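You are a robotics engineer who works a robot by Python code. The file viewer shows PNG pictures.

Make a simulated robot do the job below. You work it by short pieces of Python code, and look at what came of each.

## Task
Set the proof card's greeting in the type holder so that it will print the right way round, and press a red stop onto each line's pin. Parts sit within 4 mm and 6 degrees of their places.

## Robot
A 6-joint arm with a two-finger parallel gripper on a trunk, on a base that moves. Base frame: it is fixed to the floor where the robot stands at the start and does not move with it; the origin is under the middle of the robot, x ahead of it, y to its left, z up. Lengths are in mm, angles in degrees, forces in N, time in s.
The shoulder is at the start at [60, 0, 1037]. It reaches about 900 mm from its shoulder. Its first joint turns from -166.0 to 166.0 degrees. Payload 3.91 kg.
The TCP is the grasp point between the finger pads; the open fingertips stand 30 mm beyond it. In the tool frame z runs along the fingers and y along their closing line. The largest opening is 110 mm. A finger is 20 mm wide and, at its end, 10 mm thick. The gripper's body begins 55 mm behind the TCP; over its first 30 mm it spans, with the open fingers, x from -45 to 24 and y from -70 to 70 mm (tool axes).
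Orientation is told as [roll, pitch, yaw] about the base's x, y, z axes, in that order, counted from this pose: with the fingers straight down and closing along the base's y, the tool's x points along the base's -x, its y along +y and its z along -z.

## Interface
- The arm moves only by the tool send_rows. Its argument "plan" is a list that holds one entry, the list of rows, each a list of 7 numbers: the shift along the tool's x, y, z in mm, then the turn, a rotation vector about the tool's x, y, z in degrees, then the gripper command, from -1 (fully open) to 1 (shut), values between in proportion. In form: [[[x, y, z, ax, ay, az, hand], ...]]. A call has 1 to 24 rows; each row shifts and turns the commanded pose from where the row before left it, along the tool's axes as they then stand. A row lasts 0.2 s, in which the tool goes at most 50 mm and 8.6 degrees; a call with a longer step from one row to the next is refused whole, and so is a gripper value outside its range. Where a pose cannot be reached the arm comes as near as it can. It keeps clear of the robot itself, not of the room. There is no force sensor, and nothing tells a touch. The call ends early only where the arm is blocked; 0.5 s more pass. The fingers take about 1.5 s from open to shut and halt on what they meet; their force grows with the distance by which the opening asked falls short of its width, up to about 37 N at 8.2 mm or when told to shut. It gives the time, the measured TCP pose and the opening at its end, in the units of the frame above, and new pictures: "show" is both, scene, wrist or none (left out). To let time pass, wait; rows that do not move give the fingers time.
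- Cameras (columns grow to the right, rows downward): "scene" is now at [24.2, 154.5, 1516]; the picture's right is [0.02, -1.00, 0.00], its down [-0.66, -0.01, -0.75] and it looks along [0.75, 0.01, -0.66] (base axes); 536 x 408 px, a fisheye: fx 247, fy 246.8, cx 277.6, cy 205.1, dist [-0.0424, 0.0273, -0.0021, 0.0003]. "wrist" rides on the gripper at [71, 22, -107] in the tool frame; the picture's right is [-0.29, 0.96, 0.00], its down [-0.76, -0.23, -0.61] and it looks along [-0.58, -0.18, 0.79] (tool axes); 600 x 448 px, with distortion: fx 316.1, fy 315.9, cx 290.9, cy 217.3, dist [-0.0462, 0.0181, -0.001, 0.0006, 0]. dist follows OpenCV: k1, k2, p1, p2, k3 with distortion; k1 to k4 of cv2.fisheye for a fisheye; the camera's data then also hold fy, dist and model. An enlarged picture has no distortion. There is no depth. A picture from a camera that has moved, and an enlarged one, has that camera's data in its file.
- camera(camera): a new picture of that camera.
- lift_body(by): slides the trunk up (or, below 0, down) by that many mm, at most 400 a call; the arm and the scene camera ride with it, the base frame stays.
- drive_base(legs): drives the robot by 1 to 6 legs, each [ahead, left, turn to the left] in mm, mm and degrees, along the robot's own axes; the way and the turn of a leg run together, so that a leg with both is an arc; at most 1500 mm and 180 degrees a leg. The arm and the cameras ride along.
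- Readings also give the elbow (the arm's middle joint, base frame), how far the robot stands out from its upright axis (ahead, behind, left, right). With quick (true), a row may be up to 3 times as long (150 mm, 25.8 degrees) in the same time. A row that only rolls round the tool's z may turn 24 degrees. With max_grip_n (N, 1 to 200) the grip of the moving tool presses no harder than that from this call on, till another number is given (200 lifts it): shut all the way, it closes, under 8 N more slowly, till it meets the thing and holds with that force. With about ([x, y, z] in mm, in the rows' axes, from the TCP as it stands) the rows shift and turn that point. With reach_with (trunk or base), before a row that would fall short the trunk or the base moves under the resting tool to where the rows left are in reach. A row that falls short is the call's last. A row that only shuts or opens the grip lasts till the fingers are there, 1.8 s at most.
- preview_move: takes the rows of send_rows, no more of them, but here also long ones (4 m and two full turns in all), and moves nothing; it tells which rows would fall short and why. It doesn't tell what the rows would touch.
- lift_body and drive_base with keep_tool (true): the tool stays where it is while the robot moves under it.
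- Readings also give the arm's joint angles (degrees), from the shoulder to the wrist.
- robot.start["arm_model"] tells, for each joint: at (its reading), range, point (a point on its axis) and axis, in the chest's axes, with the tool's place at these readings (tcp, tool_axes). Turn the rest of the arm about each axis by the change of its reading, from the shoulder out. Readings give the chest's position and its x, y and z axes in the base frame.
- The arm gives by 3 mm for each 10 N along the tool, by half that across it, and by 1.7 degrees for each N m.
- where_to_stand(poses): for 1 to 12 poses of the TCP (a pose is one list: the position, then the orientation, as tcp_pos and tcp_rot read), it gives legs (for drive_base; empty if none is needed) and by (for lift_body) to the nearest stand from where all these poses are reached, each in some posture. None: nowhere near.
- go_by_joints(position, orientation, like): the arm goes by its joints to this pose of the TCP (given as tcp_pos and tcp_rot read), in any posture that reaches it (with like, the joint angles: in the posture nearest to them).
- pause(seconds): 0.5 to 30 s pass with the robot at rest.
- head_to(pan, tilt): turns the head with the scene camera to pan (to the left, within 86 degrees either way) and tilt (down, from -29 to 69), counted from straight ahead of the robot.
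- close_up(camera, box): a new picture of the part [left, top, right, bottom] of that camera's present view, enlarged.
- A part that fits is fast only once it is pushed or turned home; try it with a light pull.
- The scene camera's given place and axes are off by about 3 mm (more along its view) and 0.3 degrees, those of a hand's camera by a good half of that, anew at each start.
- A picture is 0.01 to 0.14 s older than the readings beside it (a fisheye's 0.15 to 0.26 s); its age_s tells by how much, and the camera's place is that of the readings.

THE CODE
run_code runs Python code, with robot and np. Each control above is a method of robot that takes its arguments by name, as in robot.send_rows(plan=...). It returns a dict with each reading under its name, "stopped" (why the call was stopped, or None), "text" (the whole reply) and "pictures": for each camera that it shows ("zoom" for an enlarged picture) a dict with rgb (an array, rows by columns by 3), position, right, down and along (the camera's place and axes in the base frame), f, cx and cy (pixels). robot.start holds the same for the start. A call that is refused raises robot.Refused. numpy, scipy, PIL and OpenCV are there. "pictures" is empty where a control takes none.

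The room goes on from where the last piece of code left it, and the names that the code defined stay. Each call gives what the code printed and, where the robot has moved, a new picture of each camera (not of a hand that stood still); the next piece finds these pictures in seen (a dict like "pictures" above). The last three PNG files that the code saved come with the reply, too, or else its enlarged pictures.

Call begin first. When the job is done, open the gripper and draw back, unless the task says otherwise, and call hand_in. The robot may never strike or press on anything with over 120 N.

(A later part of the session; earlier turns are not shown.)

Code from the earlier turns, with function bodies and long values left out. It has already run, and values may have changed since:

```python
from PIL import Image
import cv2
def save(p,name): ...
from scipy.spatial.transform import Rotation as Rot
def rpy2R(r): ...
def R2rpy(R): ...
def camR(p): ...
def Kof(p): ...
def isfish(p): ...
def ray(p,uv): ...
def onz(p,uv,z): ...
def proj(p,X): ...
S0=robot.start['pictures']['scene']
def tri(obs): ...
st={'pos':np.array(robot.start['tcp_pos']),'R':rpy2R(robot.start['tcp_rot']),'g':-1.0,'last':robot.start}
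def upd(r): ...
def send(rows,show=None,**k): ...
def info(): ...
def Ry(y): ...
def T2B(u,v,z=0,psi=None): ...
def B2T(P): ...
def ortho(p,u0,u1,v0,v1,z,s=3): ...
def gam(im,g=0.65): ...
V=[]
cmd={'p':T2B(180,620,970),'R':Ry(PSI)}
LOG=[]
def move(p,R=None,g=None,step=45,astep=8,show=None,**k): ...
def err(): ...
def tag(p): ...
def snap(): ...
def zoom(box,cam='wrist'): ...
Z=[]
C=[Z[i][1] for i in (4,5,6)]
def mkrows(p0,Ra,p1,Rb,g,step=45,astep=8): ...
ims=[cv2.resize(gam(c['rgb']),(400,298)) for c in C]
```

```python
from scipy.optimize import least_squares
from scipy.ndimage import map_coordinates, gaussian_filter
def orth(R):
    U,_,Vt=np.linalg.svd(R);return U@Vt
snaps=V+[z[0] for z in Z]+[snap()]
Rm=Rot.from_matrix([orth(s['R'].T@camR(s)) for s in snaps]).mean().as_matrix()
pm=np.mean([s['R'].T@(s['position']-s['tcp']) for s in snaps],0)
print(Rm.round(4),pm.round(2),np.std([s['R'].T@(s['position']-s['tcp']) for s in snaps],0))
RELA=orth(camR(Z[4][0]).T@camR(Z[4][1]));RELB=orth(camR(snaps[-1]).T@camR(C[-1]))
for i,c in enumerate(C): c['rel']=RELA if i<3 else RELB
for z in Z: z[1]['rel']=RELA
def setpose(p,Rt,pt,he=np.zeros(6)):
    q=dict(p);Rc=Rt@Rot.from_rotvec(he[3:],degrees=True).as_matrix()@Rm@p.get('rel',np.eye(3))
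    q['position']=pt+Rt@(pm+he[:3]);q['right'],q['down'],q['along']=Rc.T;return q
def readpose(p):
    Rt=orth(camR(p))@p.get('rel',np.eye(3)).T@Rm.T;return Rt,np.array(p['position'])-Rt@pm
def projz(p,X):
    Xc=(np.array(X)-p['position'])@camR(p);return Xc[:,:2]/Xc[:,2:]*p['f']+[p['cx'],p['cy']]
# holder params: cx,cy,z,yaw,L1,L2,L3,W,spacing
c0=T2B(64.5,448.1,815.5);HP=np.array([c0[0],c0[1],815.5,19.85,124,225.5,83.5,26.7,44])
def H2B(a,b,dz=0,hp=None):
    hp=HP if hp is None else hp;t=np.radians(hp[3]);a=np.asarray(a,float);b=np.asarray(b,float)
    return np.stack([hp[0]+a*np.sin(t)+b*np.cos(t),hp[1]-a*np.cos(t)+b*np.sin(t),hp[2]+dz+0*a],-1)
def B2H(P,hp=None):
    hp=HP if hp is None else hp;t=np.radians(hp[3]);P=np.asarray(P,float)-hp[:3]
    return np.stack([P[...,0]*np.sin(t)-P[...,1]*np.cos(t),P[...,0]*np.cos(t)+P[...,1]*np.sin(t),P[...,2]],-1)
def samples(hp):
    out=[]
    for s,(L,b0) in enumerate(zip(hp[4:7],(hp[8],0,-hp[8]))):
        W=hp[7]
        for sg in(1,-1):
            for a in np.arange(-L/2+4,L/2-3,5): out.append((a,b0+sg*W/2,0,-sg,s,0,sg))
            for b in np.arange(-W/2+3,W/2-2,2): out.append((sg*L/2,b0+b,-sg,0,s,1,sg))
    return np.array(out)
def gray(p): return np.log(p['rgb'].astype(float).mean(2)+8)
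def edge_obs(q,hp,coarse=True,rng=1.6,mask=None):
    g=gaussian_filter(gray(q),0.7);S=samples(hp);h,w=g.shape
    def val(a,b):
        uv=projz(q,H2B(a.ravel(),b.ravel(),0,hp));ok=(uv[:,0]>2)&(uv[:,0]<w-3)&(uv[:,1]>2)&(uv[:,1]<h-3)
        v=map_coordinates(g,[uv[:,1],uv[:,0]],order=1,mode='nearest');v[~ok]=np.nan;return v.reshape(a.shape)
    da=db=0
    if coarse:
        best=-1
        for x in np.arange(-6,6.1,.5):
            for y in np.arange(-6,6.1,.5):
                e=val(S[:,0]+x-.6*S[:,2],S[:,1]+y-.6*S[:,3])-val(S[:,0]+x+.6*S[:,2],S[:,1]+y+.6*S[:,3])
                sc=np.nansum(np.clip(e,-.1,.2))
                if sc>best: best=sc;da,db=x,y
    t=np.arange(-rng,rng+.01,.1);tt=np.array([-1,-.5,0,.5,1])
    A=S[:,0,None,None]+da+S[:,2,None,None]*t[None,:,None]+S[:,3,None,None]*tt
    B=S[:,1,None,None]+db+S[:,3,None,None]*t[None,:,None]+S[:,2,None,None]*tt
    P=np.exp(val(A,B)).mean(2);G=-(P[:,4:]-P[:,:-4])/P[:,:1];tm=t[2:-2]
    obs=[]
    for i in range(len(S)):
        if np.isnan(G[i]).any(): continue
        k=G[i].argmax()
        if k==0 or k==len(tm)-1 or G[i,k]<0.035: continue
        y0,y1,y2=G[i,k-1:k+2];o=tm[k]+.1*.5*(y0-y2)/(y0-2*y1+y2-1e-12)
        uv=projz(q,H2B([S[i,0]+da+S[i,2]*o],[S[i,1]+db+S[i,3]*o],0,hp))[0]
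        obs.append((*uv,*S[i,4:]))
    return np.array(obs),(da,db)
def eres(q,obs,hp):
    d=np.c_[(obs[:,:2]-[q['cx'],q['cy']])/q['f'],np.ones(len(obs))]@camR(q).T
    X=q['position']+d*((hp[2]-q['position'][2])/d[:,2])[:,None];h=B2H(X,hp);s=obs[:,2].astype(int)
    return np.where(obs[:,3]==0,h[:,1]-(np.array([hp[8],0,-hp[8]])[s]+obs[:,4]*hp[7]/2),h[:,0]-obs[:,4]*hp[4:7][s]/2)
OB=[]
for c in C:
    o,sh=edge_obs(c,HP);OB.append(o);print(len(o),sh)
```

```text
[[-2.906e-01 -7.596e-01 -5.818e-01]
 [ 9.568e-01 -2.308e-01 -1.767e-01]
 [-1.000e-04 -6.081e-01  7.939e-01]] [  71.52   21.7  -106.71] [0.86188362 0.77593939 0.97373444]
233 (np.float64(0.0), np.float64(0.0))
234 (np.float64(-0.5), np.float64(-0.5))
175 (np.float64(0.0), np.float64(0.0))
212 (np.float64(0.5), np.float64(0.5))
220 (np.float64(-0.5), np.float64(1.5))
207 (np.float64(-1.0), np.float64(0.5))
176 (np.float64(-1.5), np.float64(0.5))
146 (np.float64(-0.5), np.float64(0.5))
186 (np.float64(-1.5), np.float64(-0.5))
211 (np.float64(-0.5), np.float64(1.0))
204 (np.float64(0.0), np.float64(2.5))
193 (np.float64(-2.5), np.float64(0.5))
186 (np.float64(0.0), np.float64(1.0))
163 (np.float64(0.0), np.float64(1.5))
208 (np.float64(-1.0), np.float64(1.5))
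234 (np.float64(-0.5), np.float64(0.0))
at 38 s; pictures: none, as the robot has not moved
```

```python
RP=[readpose(c) for c in C]
def dpose(Rt,pt,d): return Rot.from_rotvec(d[3:],degrees=True).as_matrix()@Rt,pt+d[:3]
def fun(x):
    hp=x[:9];he=x[9:15];r=[he[:3]/2.0,he[3:]/0.2]
    for i,c in enumerate(C):
        d=x[15+6*i:21+6*i];q=setpose(c,*dpose(*RP[i],d),he)
        e=eres(q,OB[i],hp)/0.25;r+= [np.sign(e)*np.sqrt(np.log1p(e*e)),d[:3]/1.0,d[3:]/0.12]
    return np.concatenate(r)
x=np.r_[HP,np.zeros(6+6*len(C))]
for it in range(2):
    s=least_squares(fun,x,max_nfev=30);x=s.x;HP=x[:9].copy();HE=x[9:15].copy()
    print(HP.round(2),HE.round(2),s.cost)
    Q=[setpose(c,*dpose(*RP[i],x[15+6*i:21+6*i]),HE) for i,c in enumerate(C)]
    if it==0: OB=[edge_obs(q,HP,False,1.2)[0] for q in Q]
TRUE=[]
for i,c in enumerate(C):
    d=x[15+6*i:21+6*i];Rt,pt=dpose(*RP[i],d)
    print(i,len(OB[i]),np.median(abs(eres(Q[i],OB[i],HP))).round(2),'true-read',d.round(2),'true-cmd',(pt-c['cp']).round(2),Rot.from_matrix(Rt@c['cR'].T).as_rotvec(degrees=True).round(2))
print(np.sqrt(np.diag(np.linalg.inv(s.jac.T@s.jac)))[:15].round(2))
```

```text
[438.49 114.8  820.89  19.88 121.58 220.59  82.    26.95  43.08] [-1.44 -1.18 -0.05 -0.2  -0.01  0.01] 535.9792382438391
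[438.49 114.77 820.57  19.88 121.74 220.88  82.12  26.99  43.14] [-1.27 -1.15 -0.05 -0.2  -0.02  0.01] 479.5179010713371
0 225 0.05 true-read [ 0.98 -0.67 -0.29  0.   -0.08  0.1 ] true-cmd [-0.83  0.85  3.42] [-0.12  0.27 -0.17]
1 225 0.06 true-read [ 1.3   1.04 -0.71 -0.05 -0.03  0.09] true-cmd [0.39 1.09 1.96] [ 0.01  0.45 -0.19]
2 169 0.06 true-read [-0.12  1.67  0.06 -0.08 -0.06 -0.1 ] true-cmd [-0.37  0.85  1.25] [-0.11  0.41 -0.22]
3 205 0.09 true-read [ 0.09  0.79 -0.03 -0.04  0.18  0.05] true-cmd [ 0.11 -0.35  1.9 ] [-0.6   0.35  0.04]
4 215 0.07 true-read [-0.61 -0.41  0.12  0.04  0.1  -0.16] true-cmd [-0.14 -0.12  0.09] [-0.16  0.12 -0.25]
5 202 0.1 true-read [ 0.24 -0.52 -0.42 -0.06 -0.05 -0.11] true-cmd [-0.44  0.46  0.85] [-0.32  0.23 -0.18]
6 170 0.13 true-read [-0.2   0.   -0.14 -0.16 -0.08 -0.07] true-cmd [1.11 1.41 1.85] [-0.33  0.3  -0.13]
7 145 0.08 true-read [-0.14 -0.21  0.46  0.05  0.1   0.02] true-cmd [ 0.21 -2.11  1.84] [-0.43  0.35 -0.11]
8 182 0.08 true-read [ 1.39 -0.52 -1.61  0.01 -0.08 -0.06] true-cmd [-0.65  0.31  1.67] [-0.08  0.24  0.03]
9 203 0.08 true-read [-0.36 -0.15 -0.65  0.06  0.04  0.08] true-cmd [-0.01 -0.77  1.06] [-0.08  0.31 -0.18]
10 205 0.09 true-read [-1.18 -0.2   0.31 -0.02  0.22  0.05] true-cmd [-0.67  0.06  0.96] [-0.12  0.45 -0.22]
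11 184 0.07 true-read [ 0.26 -0.68  0.87 -0.28 -0.2   0.03] true-cmd [-2.2   0.53  2.49] [-0.32  0.11 -0.34]
12 182 0.06 true-read [ 0.37 -1.37  0.9   0.17  0.13 -0.01] true-cmd [-0.18  0.47  2.5 ] [-0.08  0.51 -0.33]
13 158 0.1 true-read [-1.48  1.57  1.19 -0.24 -0.14 -0.01] true-cmd [-1.7   1.32  2.79] [-0.19  0.18 -0.24]
14 204 0.07 true-read [-1.02 -0.26  0.36 -0.11 -0.08  0.01] true-cmd [-0.39 -0.28  2.87] [-0.16  0.14 -0.4 ]
15 228 0.07 true-read [ 0.48 -0.09 -0.42 -0.01  0.02  0.09] true-cmd [-0.85  0.82  1.43] [-0.46  0.33  0.17]
[0.28 0.28 2.43 0.18 0.68 1.24 0.46 0.15 0.24 0.52 0.4  2.   0.04 0.04
 0.18]
at 38 s; pictures: none, as the robot has not moved
```

```python
def look(box=None):
    s=snap()
    if box is None: p=s;p['rel']=np.eye(3)
    else:
        p=zoom(box);p['rel']=orth(camR(s).T@camR(p))
    Rt,pt=readpose(p);q=setpose(p,Rt,pt,HE);q['Rt']=Rt;q['pt']=pt;q['raw']=p
    return q
def lookat(X,half=45):
    s=look();uv=proj(s,X)[0];return look([max(0,uv[0]-half*1.34),max(0,uv[1]-half),min(600,uv[0]+half*1.34),min(448,uv[1]+half)])
def wait(s=0.5): return upd(robot.pause(seconds=s))
pin3=H2B(-30,-43,0)
PV=[]
for yaw,da,db in [(110,15,0),(20,0,-10),(-70,-5,0)]:
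    move(H2B(-30+da,-43+db,80),Ry(yaw));wait();err();PV.append(lookat(pin3-[0,0,5],45))
Image.fromarray(gam(np.hstack([p['rgb'] for p in PV]),0.55)).save('a.png')
```

```text
t 40.9 cmd [ 46.9 406.5 900.6] e [-0.2 -0.7  1.2] er [-0.4  -0.08 -0.1 ] w 110.0
t 44.1 cmd [ 31.5 397.3 900.6] e [-0.2  0.5  1.1] er [-0.22 -0.39 -0.3 ] w 110.0
t 47.4 cmd [ 27.  407.5 900.6] e [-0.5 -1.8  2.5] er [-0.5  -0.07 -0.2 ] w 110.0
at 47 s; pictures: scene, wrist, a.png
```

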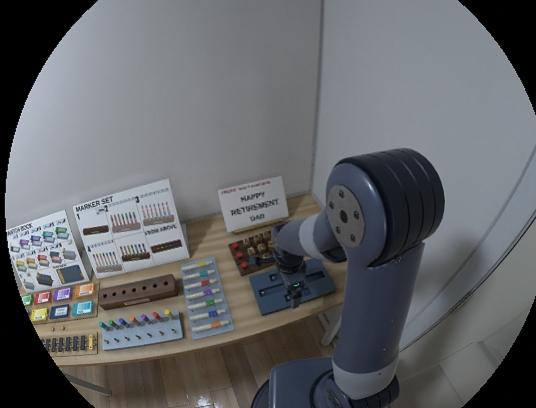

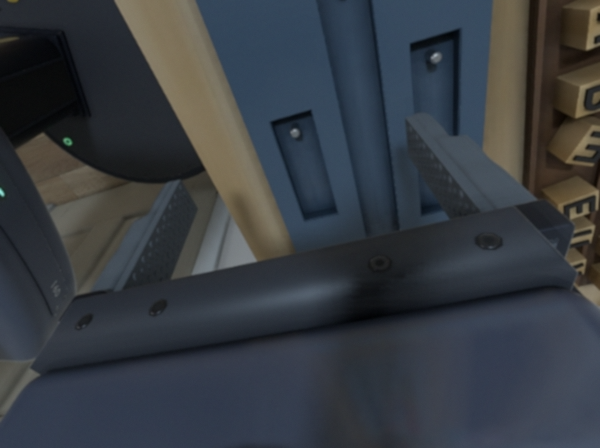

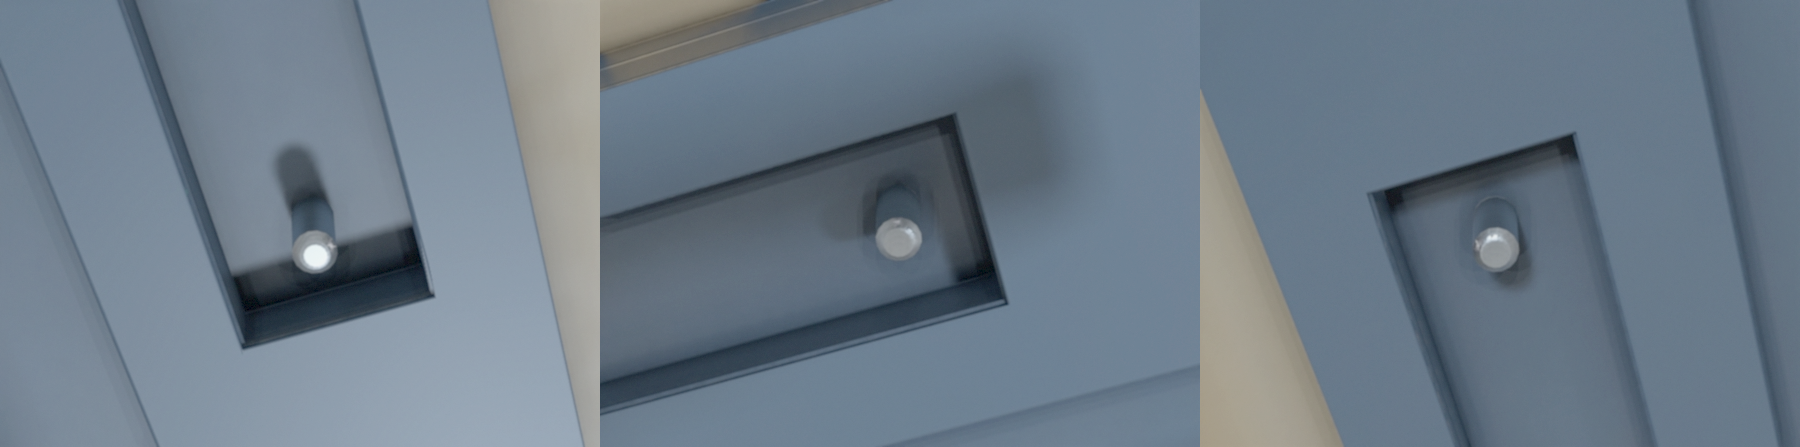

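```python
def refine_holder(q,full=False,verbose=False,keep=None):
    p=q['raw'];Rt,pt=q['Rt'],q['pt'];d=np.zeros(6)
    for it in range(2):
        qq=setpose(p,*dpose(Rt,pt,d),HE);o,_=edge_obs(qq,HP,it==0,1.5 if it==0 else 1.0)
        if keep is not None: o=o[keep(o)]
        def f(d):
            e=eres(setpose(p,*dpose(Rt,pt,d),HE),o,HP)/0.25
            return np.r_[np.sign(e)*np.sqrt(np.log1p(e*e)),d[:3]/1.0,d[3:]/0.12]
        if it==0:
            s=least_squares(lambda d:np.r_[eres(setpose(p,*dpose(Rt,pt,d),HE),o,HP)/0.25,d[:3],d[3:]/.12],d,loss='soft_l1');d=s.x
        d=least_squares(f,d).x
    R2,p2=dpose(Rt,pt,d);qq=setpose(p,R2,p2,HE);qq['Rt']=R2;qq['pt']=p2;qq['raw']=p
    if verbose: print('n',len(o),'d',d.round(2),'res',np.median(abs(eres(qq,o,HP))).round(2))
    return qq
PR=[refine_holder(p,verbose=True) for p in PV]
X,e=tri([(PR[0],(315.5,255)),(PR[1],(299,240.5)),(PR[2],(296.5,251))]);print('pin top',B2H(X).round(2),e)
for z in (-8,-10,-12,-14): print(z,B2H(onz(PR[0],[(247,311),(420,263)],HP[2]+z)).round(1).tolist(),B2H(onz(PR[1],[(395,272)],HP[2]+z)).round(1))
print(B2H(onz(PR[0],[(243,349),(435,295),(292,252),(337,252)],HP[2])).round(1))
# pin tops in all calibration views
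for (a,b) in [(-HP[4]/2+11,HP[8]),(-HP[5]/2+11,0),(-HP[6]/2+11,-HP[8])]:
    ob=[]
    for q in Q:
        uv=projz(q,H2B([a],[b],0))[0];u,v=uv.round().astype(int)
        if 15<u<585 and 15<v<432:
            g=q['rgb'][v-14:v+15,u-14:u+15].astype(float);m=(g[...,0]/(g[...,2]+1)>0.88)&(g[...,0]>0.6*g[...,0].max())
            if 15<m.sum()<330:
                yy,xx=np.nonzero(m);ob.append((q,(u-14+xx.mean(),v-14+yy.mean())))
    X,e=tri(ob);print(round(a,1),B2H(X).round(2),np.array(e))
```

```text
n 37 d [ 1.41 -1.35  0.88 -0.01 -0.05 -0.02] res 0.17
n 39 d [ 0.91  0.29  0.39  0.02 -0.02 -0.01] res 0.02
n 37 d [ 1.01  0.33 -0.48  0.01 -0.03 -0.01] res 0.02
pin top [-29.84 -43.03   1.53] [np.float64(0.1), np.float64(0.1), np.float64(0.1)]
-8 [[-39.5, -30.6, -8.0], [-39.6, -55.4, -8.0]] [[-40.  -30.9  -8. ]]
-10 [[-40.4, -30.3, -10.0], [-40.5, -55.3, -10.0]] [[-39.9 -30.  -10. ]]
-12 [[-41.4, -30.0, -12.0], [-41.5, -55.2, -12.0]] [[-39.8 -29.  -12. ]]
-14 [[-42.3, -29.7, -14.0], [-42.4, -55.2, -14.0]] [[-39.6 -28.1 -14. ]]
[[-40.9 -29.7   0. ]
 [-40.8 -56.5   0. ]
 [-29.3 -40.1   0. ]
 [-31.1 -45.7   0. ]]
-49.9 [-50.64  42.78   0.47] [0.7 0.6 0.3 0.5 1.  0.8 0.4 0.5 0.7 0.2 0.4 0.2]
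-99.4 [-100.89   -0.16   -0.95] [0.5 0.2 0.3 0.3 0.1 0.5 0.1 0.3 0.1]
-30.1 [-31.33 -43.36  -0.3 ] [0.3 0.3 0.5 0.1 0.3 0.3 0.3 0.7 0.5 0.4 0.4 0.3 0.3 0.2]
at 47 s; pictures: none, as the robot has not moved
```

```python
TV=[]
move(H2B(-30,-43,125),Ry(-70));move(cmd['p'],Ry(20))
for (u,v,z) in [(-20,600,945),(30,615,945),(80,600,945),(130,615,945),(180,600,945),(225,615,945)]:
    move(T2B(u,v,z),Ry(20));wait();err();TV.append(look([170,0,420,215]))
Image.fromarray(np.vstack([np.hstack([gam(p['rgb']) for p in TV[i:i+3]]) for i in (0,3)])).save('a.png')
```

```text
t 52.2 cmd [-20. 600. 945.] e [ 1.6 -1.1  0.2] er [-0.31 -0.18 -0.2 ] w 110.0
t 53.6 cmd [ 30. 615. 945.] e [-0.8 -0.4 -0.3] er [-0.3  -0.08 -0.2 ] w 110.0
t 54.9 cmd [ 80. 600. 945.] e [-1.1 -1.8  1.2] er [-0.3  -0.08 -0.1 ] w 110.0
t 56.2 cmd [130. 615. 945.] e [-0.2 -0.8  0.9] er [-0.4  -0.08 -0.1 ] w 110.0
t 57.8 cmd [180. 600. 945.] e [-1.2 -0.4  0.3] er [-0.31 -0.18 -0.2 ] w 110.0
t 59.2 cmd [225. 615. 945.] e [-1.7 -1.   1.5] er [-0.4  -0.08 -0.1 ] w 110.0
at 59 s; pictures: scene, wrist, a.png
```

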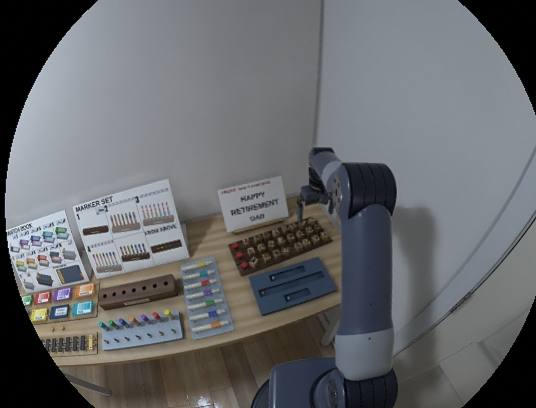

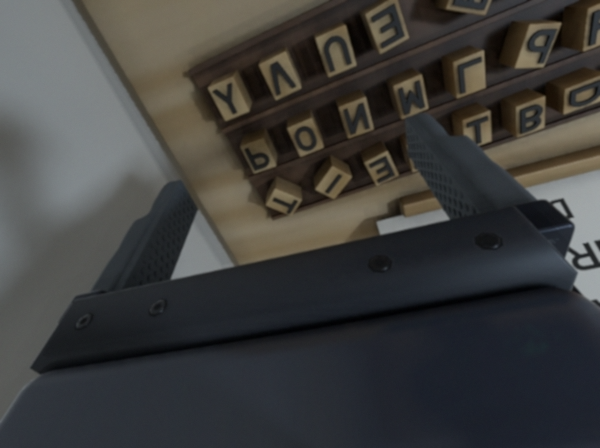

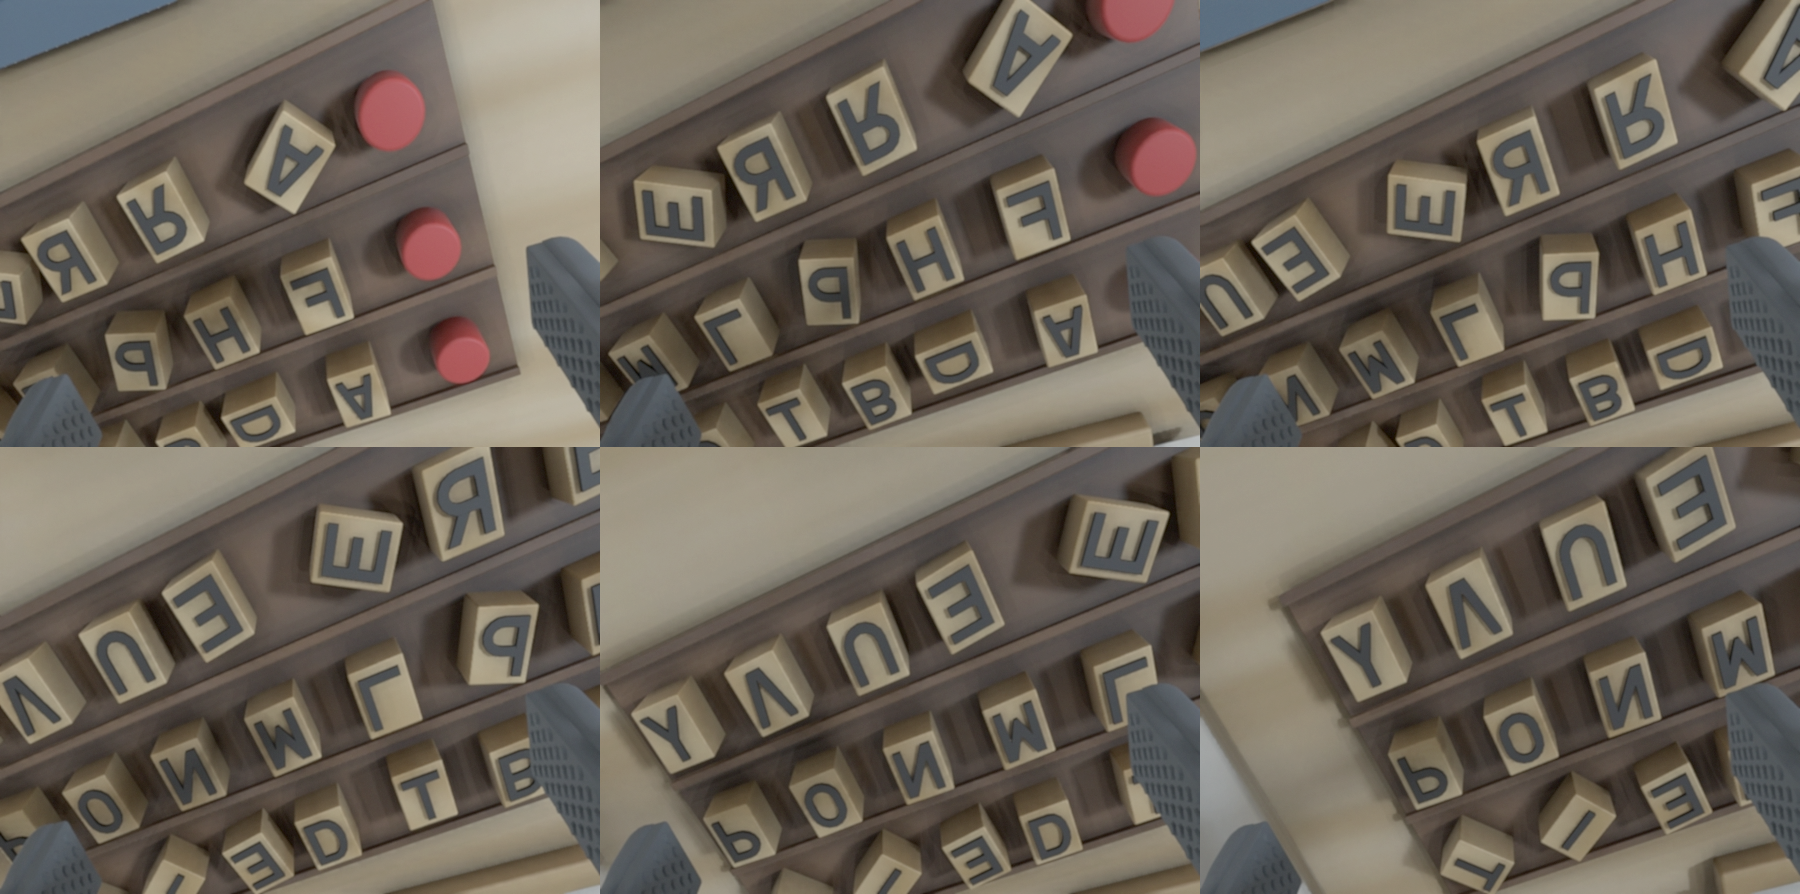

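```python
E=np.array([l[2] for l in LOG]);ER=np.array([l[3] for l in LOG]);P=np.array([l[0] for l in LOG])
rb=ER.mean(0);Rb=Rot.from_rotvec(rb,degrees=True).as_matrix();p0=P.mean(0);tb=E.mean(0)
res=E-((P-p0)@Rb.T-(P-p0))-tb
print(rb.round(2),ER.std(0).round(2),tb.round(2),E.std(0).round(2),res.std(0).round(2))
def fixc(p,R): return Rb@(p-p0)+p0+tb,Rb@R
def fuse(q,fix=False):
    cp,cR=(fixc(q['cp'],q['cR']) if fix else (q['cp'],q['cR']))
    pt=.5*(q['pt']+cp);dv=Rot.from_matrix(cR@q['Rt'].T).as_rotvec();Rt=Rot.from_rotvec(.4*dv).as_matrix()@q['Rt']
    qq=setpose(q['raw'],Rt,pt,HE);qq.update(Rt=Rt,pt=pt,raw=q['raw']);return qq
TF=[fuse(q,True) for q in TV]
for z in Z[:4]:
    p=z[1];Rt,pt=readpose(p);q=setpose(p,Rt,pt,HE);q.update(Rt=Rt,pt=pt,raw=p);TF.append(fuse(q,True))
cmd['p'],cmd['R']=fixc(cmd['p'],cmd['R']);LOG0=LOG;LOG=[]
def letmask(im):
    f=im.astype(float);return np.clip((f[...,2]/(f[...,0]+1)-0.85)/0.2,0,1)*(f.sum(2)>30)
from scipy.signal import fftconvolve
for z in (832,836,840,844):
    M=[letmask(ortho(q,-50,280,555,710,z,2)) for q in TF];out=[]
    for i,j in [(0,2),(1,3),(2,4),(3,5),(9,7),(8,6)]:
        a=M[i]-gaussian_filter(M[i],5);b=M[j]-gaussian_filter(M[j],5)
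        c=fftconvolve(a,b[::-1,::-1],'same');h,w=c.shape;c=c[h//2-14:h//2+15,w//2-14:w//2+15];k=np.unravel_index(c.argmax(),c.shape);out.append(((k[1]-14)/2,(k[0]-14)/2))
    print(z,np.array(out).tolist())
```

```text
[-0.21  0.3  -0.16] [0.14 0.1  0.16] [-0.74  0.13  1.37] [1.1  0.89 1.08] [1.13 0.93 0.95]
832 [[-3.5, 1.0], [-1.5, 0.5], [-3.0, 0.5], [-3.5, 0.0], [-2.0, 1.0], [-4.0, 0.5]]
836 [[-5.0, 1.0], [-3.5, 0.5], [-5.0, 0.5], [-5.0, 0.0], [-4.0, 0.5], [-6.0, 0.5]]
840 [[-7.0, 1.0], [-5.0, 0.5], [-6.5, 0.5], [-6.5, 0.0], [-6.0, 0.5], [-7.0, 0.5]]
844 [[-7.0, 1.0], [-7.0, 0.5], [-7.0, 0.5], [-7.0, 0.0], [-7.0, 0.5], [0.5, -1.0]]
at 59 s; pictures: none, as the robot has not moved
```

```python
def lookH(pts,margin=12):
    s=look();uv=proj(s,pts);x0,y0=uv.min(0)-margin;x1,y1=uv.max(0)+margin
    x0=max(0,x0);y0=max(0,y0);x1=min(600,x1);y1=min(448,y1)
    return look([x0,y0,x1,y1])
hpts=H2B([-112,112,112,-112,-62,62,-42,42],[-14,-14,14,14,58,58,-58,-58])
C2=[]
for (u,v,z,y) in [(200,440,970,20),(-50,430,970,20),(170,400,930,20),(-30,420,930,20),(60,500,1060,20),(60,380,1060,20),(180,440,1060,20),(-60,440,1060,20),(60,440,890,20),(60,430,1100,20),(60,440,890,20)]:
    move(T2B(u,v,z),Ry(y));wait();err();C2.append(lookH(hpts))
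ims=[cv2.resize(gam(c['rgb']),(400,298)) for c in C2+C2[:1]]
Image.fromarray(np.vstack([np.hstack(ims[i:i+4]) for i in range(0,12,4)])).save('a.png')
```

```text
t 61.0 cmd [200. 440. 970.] e [ 0.1 -0.9 -2.7] er [-0.21 -0.19 -0.2 ] w 110.0
t 63.7 cmd [-50. 430. 970.] e [-2.  -0.5  1.3] er [0.  0.  0.2] w 110.0
t 66.5 cmd [170. 400. 930.] e [-0.3  0.5 -0.2] er [0.  0.  0.2] w 110.0
t 68.9 cmd [-30. 420. 930.] e [1.1 1.4 0.5] er [0.  0.  0.2] w 110.0
t 70.8 cmd [  60.  500. 1060.] e [ 1.6  0.3 -0.7] er [-0.1  0.1  0.2] w 110.0
t 72.5 cmd [  60.  380. 1060.] e [ 0.4 -0.7 -2.7] er [0.  0.  0.2] w 110.0
t 74.8 cmd [ 180.  440. 1060.] e [-0.5  0.1 -0.8] er [0.  0.  0.2] w 110.0
t 77.5 cmd [ -60.  440. 1060.] e [ 2.8 -1.7 -0.5] er [0.  0.  0.2] w 110.0
t 80.1 cmd [ 60. 440. 890.] e [-1.   0.2  1.3] er [0.  0.  0.2] w 110.0
t 82.5 cmd [  60.  430. 1100.] e [0.5 0.5 1.9] er [0.  0.  0.2] w 110.0
t 84.5 cmd [ 60. 440. 890.] e [-2.8 -1.5 -1.2] er [-0.1  0.   0.2] w 110.0
at 84 s; pictures: scene, wrist, a.png
```

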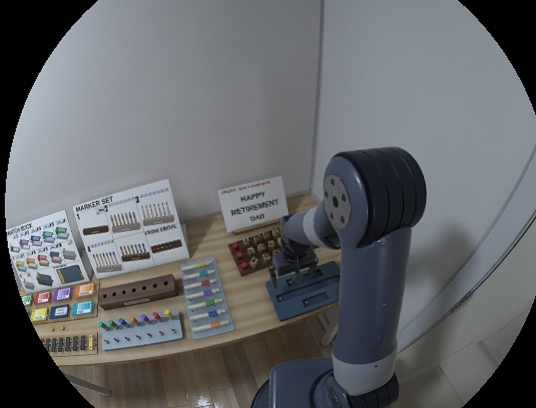

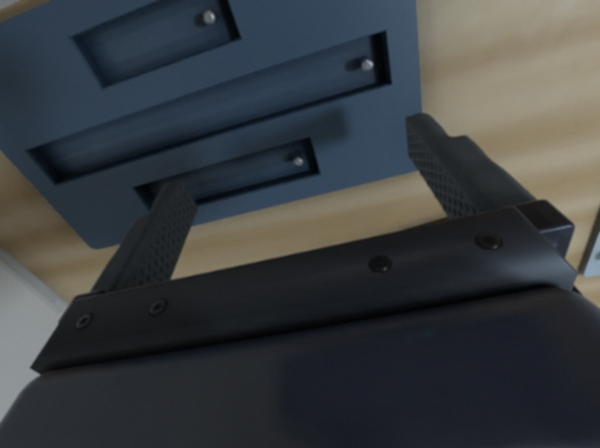

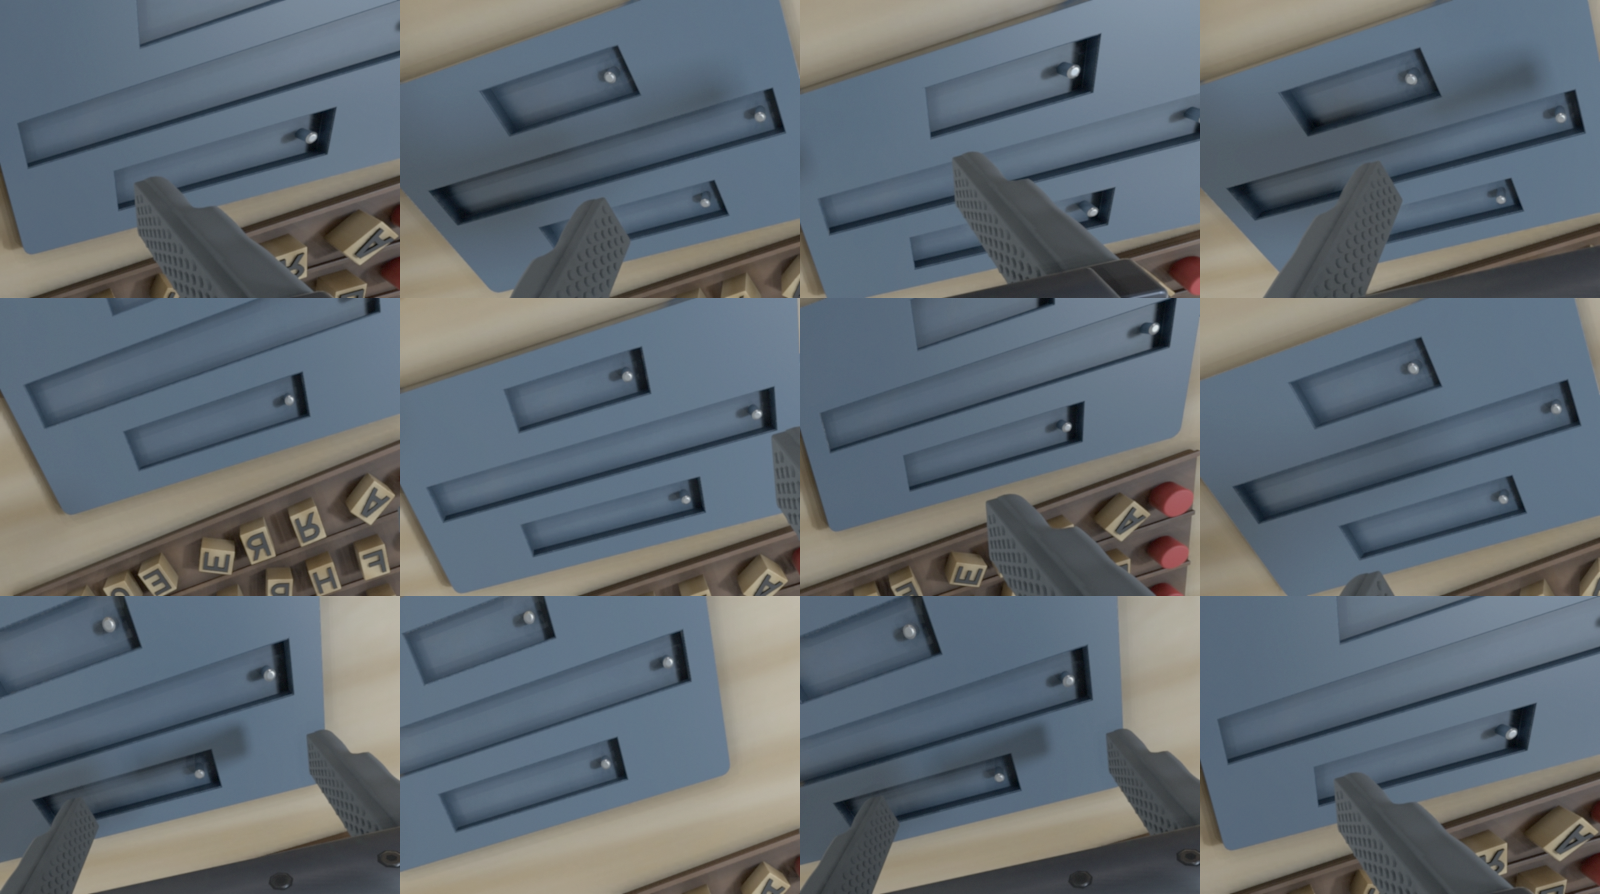

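```python
print(st['last']['text'])
move(T2B(90,420,1000),Ry(20));wait();err()
q=look([140,0,440,230])
s=robot.camera(camera='scene')['pictures']['scene']
a=gam(ortho(q,-100,300,320,620,818,2.5));b=gam(ortho(C2[5],-100,300,320,620,818,2.5))
Image.fromarray(np.hstack([b,a])).save('a.png')
Image.fromarray(np.hstack([cv2.resize(p['rgb'][160:340,190:400],None,fx=4,fy=4,interpolation=cv2.INTER_CUBIC) for p in (S0,s)])).save('b.png')
```

```text
clock: 84.5
tcp_pos: [426.1, 116.9, 888.9]
tcp_rot: [0.0, 0.0, 20.2]
gripper_width: 110.0
joint angles: [-17.5, 33.1, 0.0, 103.3, 0.1, 43.6, -2.7]
elbow: [225.8, 53.1, 1357.6]
trunk travel left (down, up): [-477.0, 113.0]
robot x, y, heading: [0.9, -1.2, -0.3]
stands out: [482.0, 296.0, 296.0, 296.0]
chest position: [0.8, 1.3, 1037.3]
chest axes: [[1.0, 0.0, -0.0006], [0.0, 1.0, -0.0007], [0.0006, 0.0007, 1.0]]
head pan, tilt: [0.9, 41.3]
t 86.0 cmd [  90.  420. 1000.] e [-0.3 -2.  -0.8] er [0.1 0.1 0.2] w 110.0
at 86 s; pictures: scene, wrist, a.png, b.png
```

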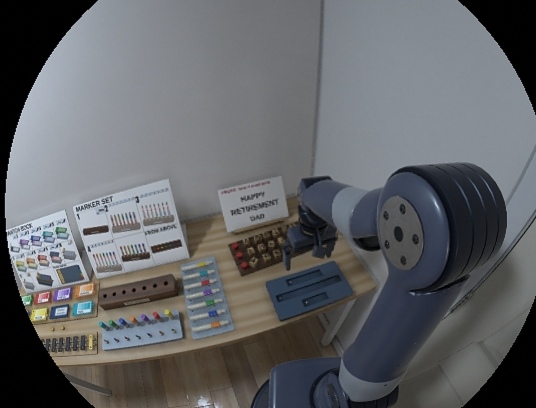

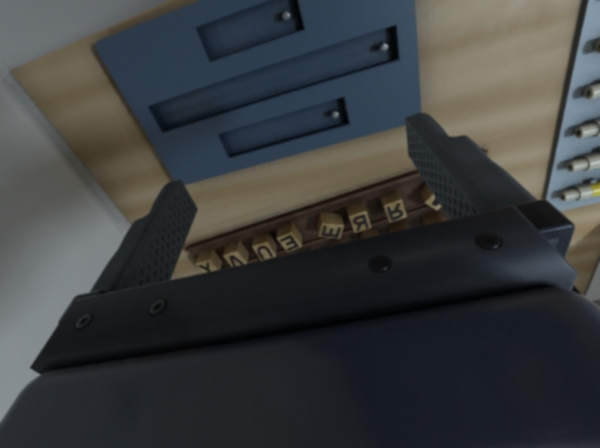

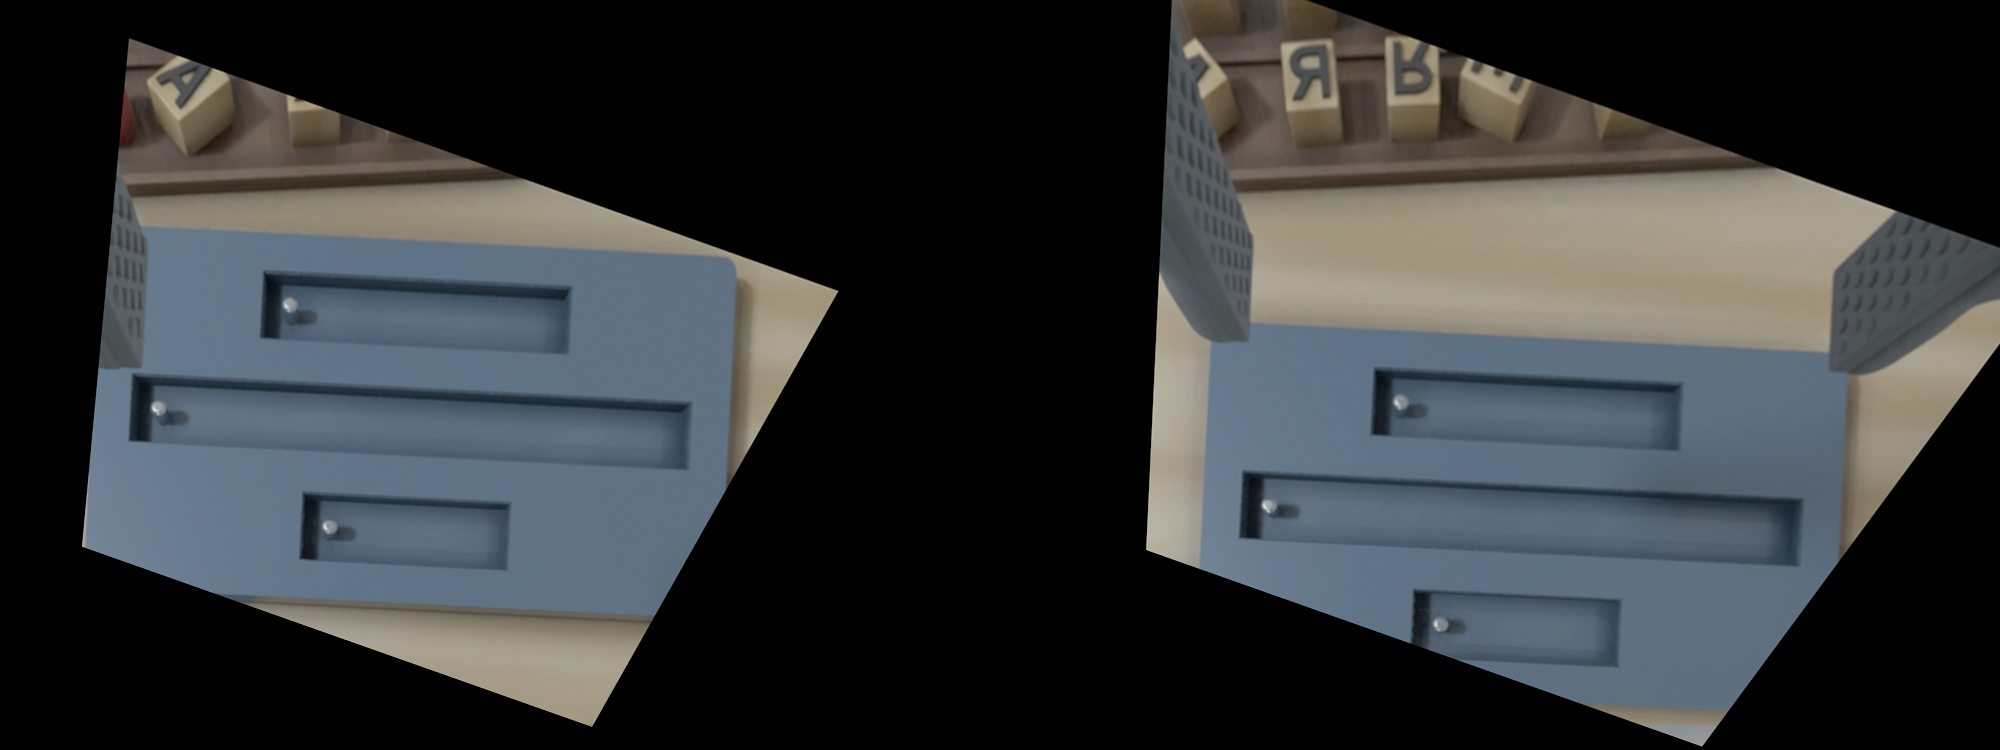

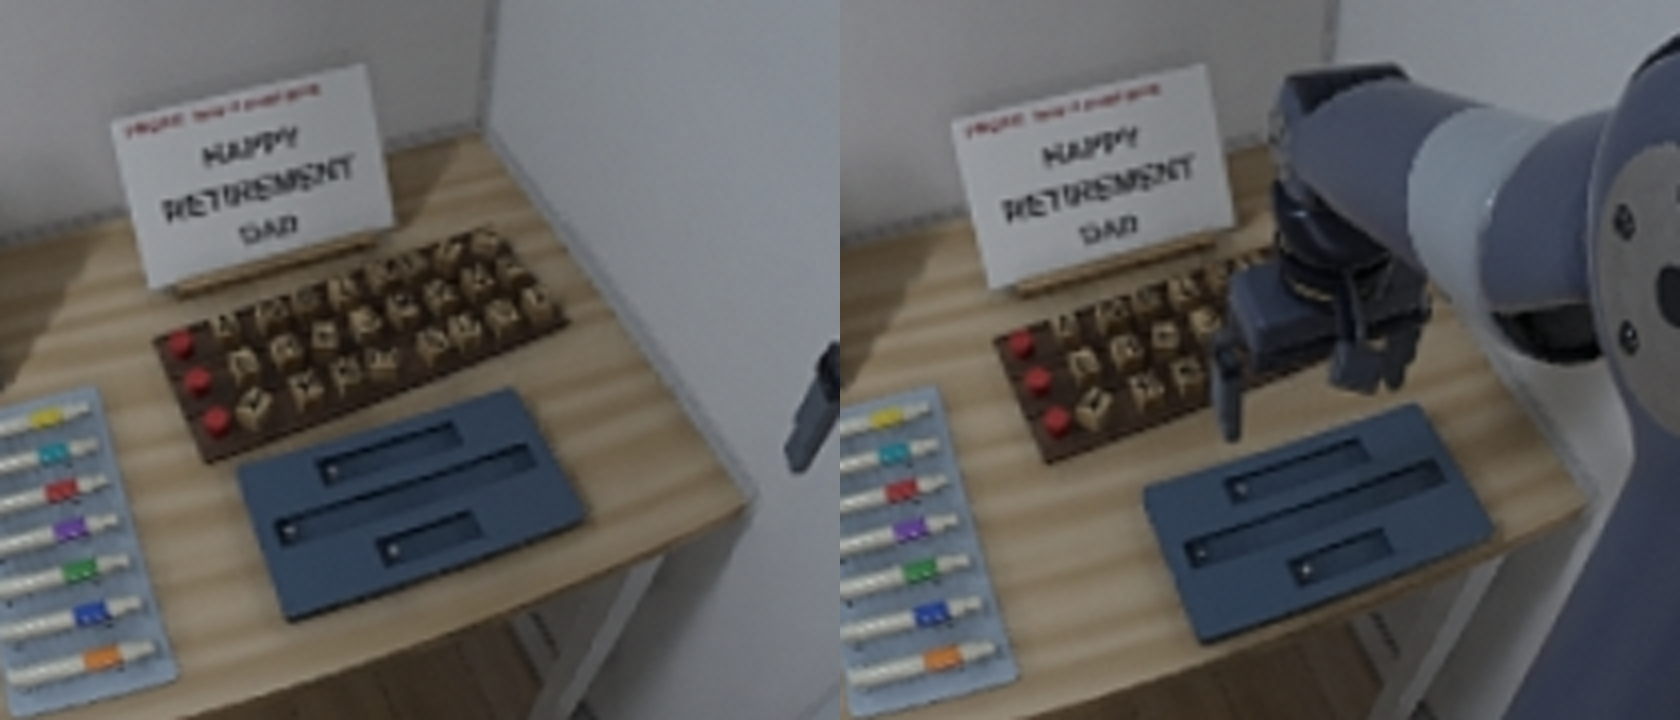

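```python
def mk(p):
    Rt,pt=readpose(p);q=setpose(p,Rt,pt,HE);q.update(Rt=Rt,pt=pt,raw=p);return q
A=[fuse(mk(c),True) for c in C]+[fuse(c) for c in C2[:8]]
B=[fuse(c) for c in C2[8:]]+[fuse(q)]
HPold=HP.copy();HPold[2]=817;HPold[4:9]*=1.014
HPn=HPold.copy();HPn[:2]+=T2B(44.5,-39)[:2]
ALL=A+B;isB=[0]*len(A)+[1]*len(B)
OB=[edge_obs(q_,HPn if b else HPold)[0] for q_,b in zip(ALL,isB)]
def unpack(x):
    h0=x[:9].copy();h1=h0.copy();h1[[0,1,3]]=x[15:18];return (h0,h1),x[9:15]
from scipy.sparse import lil_matrix
def fun(x,Wt):
    hs,he=unpack(x);r=[he[:3]/1.7,he[3:]/0.17]
    for i,c in enumerate(ALL):
        d=x[18+6*i:24+6*i];q=setpose(c['raw'],*dpose(c['Rt'],c['pt'],d),he)
        r+= [eres(q,OB[i],hs[isB[i]])*Wt[i],d[:3]/0.6,d[3:]/0.1]
    return np.concatenate(r)
x=np.r_[HPold,HE,HPn[[0,1,3]],np.zeros(6*len(ALL))]
def curQ(x):
    hs,he=unpack(x);return [setpose(c['raw'],*dpose(c['Rt'],c['pt'],x[18+6*i:24+6*i]),he) for i,c in enumerate(ALL)],hs
for it in range(6):
    Q,hs=curQ(x)
    if it in(2,4): OB=[edge_obs(q_,hs[b],False,1.0)[0] for q_,b in zip(Q,isB)]
    sc=[2,.6,.3,.2,.2,.2][it]
    Wt=[1/0.5/np.sqrt(1+(eres(q_,o,hs[b])/sc)**2) for q_,o,b in zip(Q,OB,isB)]
    s=least_squares(fun,x,args=(Wt,),method='lm',max_nfev=1500);x=s.x
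    print(x[:18].round(2))
print(np.sqrt(np.diag(np.linalg.inv(s.jac.T@s.jac)))[:18].round(2))
Q,hs=curQ(x)
for i,c in enumerate(ALL): print(i,len(OB[i]),np.median(abs(eres(Q[i],OB[i],hs[isB[i]]))).round(2),x[18+6*i:24+6*i].round(2))
```

```text
[ 4.3835e+02  1.1486e+02  8.1631e+02  1.9980e+01  1.2369e+02  2.2445e+02
  8.3450e+01  2.7330e+01  4.3820e+01 -3.5000e-01 -7.8000e-01  7.0000e-02
 -1.0000e-01  1.0000e-01 -8.0000e-02  4.2082e+02  5.8770e+01  2.0040e+01]
[ 4.3835e+02  1.1485e+02  8.1619e+02  1.9960e+01  1.2377e+02  2.2460e+02
  8.3510e+01  2.7400e+01  4.3870e+01 -2.7000e-01 -7.1000e-01  8.0000e-02
 -9.0000e-02  1.0000e-01 -7.0000e-02  4.2082e+02  5.8740e+01  2.0020e+01]
[ 4.3837e+02  1.1486e+02  8.1611e+02  1.9960e+01  1.2389e+02  2.2479e+02
  8.3610e+01  2.7460e+01  4.3910e+01 -6.0000e-02 -6.2000e-01  7.0000e-02
 -7.0000e-02  6.0000e-02 -7.0000e-02  4.2085e+02  5.8700e+01  2.0000e+01]
[ 4.3838e+02  1.1487e+02  8.1613e+02  1.9970e+01  1.2393e+02  2.2485e+02
  8.3660e+01  2.7480e+01  4.3910e+01  3.0000e-02 -5.5000e-01  7.0000e-02
 -6.0000e-02  5.0000e-02 -8.0000e-02  4.2088e+02  5.8690e+01  2.0010e+01]
[ 4.3839e+02  1.1488e+02  8.1616e+02  1.9970e+01  1.2395e+02  2.2487e+02
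  8.3690e+01  2.7490e+01  4.3910e+01  7.0000e-02 -5.1000e-01  6.0000e-02
 -5.0000e-02  4.0000e-02 -8.0000e-02  4.2089e+02  5.8680e+01  2.0000e+01]
[ 4.3840e+02  1.1488e+02  8.1619e+02  1.9980e+01  1.2396e+02  2.2488e+02
  8.3710e+01  2.7490e+01  4.3910e+01  8.0000e-02 -4.8000e-01  6.0000e-02
 -5.0000e-02  3.0000e-02 -8.0000e-02  4.2090e+02  5.8680e+01  2.0000e+01]
[0.16 0.17 1.75 0.1  0.19 0.34 0.14 0.05 0.07 0.28 0.26 1.7  0.04 0.05
 0.1  0.38 0.38 0.11]
0 232 0.06 [-0.27  0.77  0.9   0.08 -0.04  0.03]
1 229 0.06 [ 0.7   0.84  0.21  0.08 -0.03  0.  ]
2 172 0.07 [ 0.34  0.1   0.27  0.02 -0.02 -0.1 ]
3 206 0.08 [ 0.42  0.34 -0.45 -0.02  0.02  0.07]
4 223 0.07 [-0.27  0.03 -0.36  0.05  0.06 -0.13]
5 212 0.1 [ 0.01 -0.15 -0.21 -0.02  0.01 -0.06]
6 176 0.12 [ 0.99  0.15 -0.4  -0.02 -0.05 -0.01]
7 148 0.1 [-0.28 -0.31 -0.26 -0.01  0.04 -0.01]
8 190 0.07 [ 0.22 -0.1   0.11 -0.   -0.01  0.02]
9 205 0.08 [-0.02  0.06 -0.57  0.04  0.04  0.01]
10 209 0.09 [-0.77  0.04 -0.1   0.02  0.08 -0.01]
11 192 0.1 [ 0.04 -0.75  1.02 -0.11 -0.06 -0.05]
12 191 0.06 [ 0.02  0.26  0.1   0.04  0.01 -0.05]
13 167 0.12 [-0.4   0.38  0.26 -0.02 -0.03 -0.05]
14 212 0.07 [-0.06 -0.63  1.2  -0.1  -0.   -0.08]
15 238 0.08 [-0.23  0.32  0.46  0.01  0.01  0.14]
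16 160 0.16 [-0.56 -0.13 -0.59 -0.07  0.07  0.02]
17 213 0.05 [-0.28  0.48 -0.15  0.01  0.    0.07]
18 183 0.13 [-0.11  0.17 -0.53 -0.05  0.01  0.06]
19 208 0.06 [ 1.13 -0.71 -0.11  0.01 -0.07 -0.  ]
20 166 0.06 [ 0.05 -0.18  0.58 -0.06 -0.01  0.07]
21 228 0.07 [-0.34 -0.17 -0.88 -0.05  0.1   0.04]
22 208 0.11 [-0.32  0.43 -0.01 -0.    0.01  0.05]
23 224 0.06 [-0.   -1.25 -0.01 -0.09  0.01  0.02]
24 166 0.05 [ 0.95  0.32  0.14  0.01 -0.03 -0.01]
25 203 0.08 [ 0.7  -0.13  0.54 -0.04 -0.09 -0.  ]
26 173 0.05 [-1.31  0.28 -0.12 -0.01  0.04  0.01]
27 232 0.09 [-0.33 -0.47 -1.04 -0.04  0.06  0.01]
at 86 s; pictures: none, as the robot has not moved
```

```python
np.set_printoptions(suppress=True,linewidth=160)
HE=x[9:15].copy();HP=hs[1].copy();HP0=hs[0].copy()
def rehe(q):
    qq=setpose(q['raw'],q['Rt'],q['pt'],HE);qq.update(Rt=q['Rt'],pt=q['pt'],raw=q['raw']);return qq
TF=[rehe(q) for q in TF]
def shift(a,b,n=14):
    a=a-gaussian_filter(a,5);b=b-gaussian_filter(b,5)
    c=fftconvolve(a,b[::-1,::-1],'same');h,w=c.shape;c=c[h//2-n:h//2+n+1,w//2-n:w//2+n+1];k=np.unravel_index(c[1:-1,1:-1].argmax(),(2*n-1,2*n-1));k=(k[0]+1,k[1]+1)
    sp=lambda a,b,c:.5*(a-c)/(a-2*b+c)
    return np.array([k[1]-n+sp(*c[k[0],k[1]-1:k[1]+2]),k[0]-n+sp(*c[k[0]-1:k[0]+2,k[1]])])
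for z in (824,826,828):
    M=[letmask(ortho(q,-50,280,555,710,z,2)) for q in TF]
    print(z,np.array([shift(M[i],M[j])/2 for i,j in [(0,2),(1,3),(2,4),(3,5),(9,7),(8,6),(0,3),(2,5)]]).round(1).tolist())
Image.fromarray(np.vstack([gam(ortho(TF[i],-90,280,555,705,825,4)) for i in (1,4)])).save('a.png')
```

```text
824 [[-0.0, 0.7], [2.0, 0.3], [0.5, 0.1], [0.0, 0.0], [1.8, 0.5], [-0.1, 0.2], [0.8, 0.5], [1.0, -0.3]]
826 [[-0.9, 0.8], [1.1, 0.3], [-0.4, 0.1], [-0.8, 0.0], [0.9, 0.5], [-1.1, 0.2], [-0.5, 0.6], [-0.2, -0.1]]
828 [[-1.7, 0.7], [0.3, 0.2], [-1.3, 0.1], [-1.6, 0.0], [-0.1, 0.5], [-2.0, 0.2], [-1.9, 0.8], [-1.5, 0.0]]
at 86 s; pictures: a.png
```

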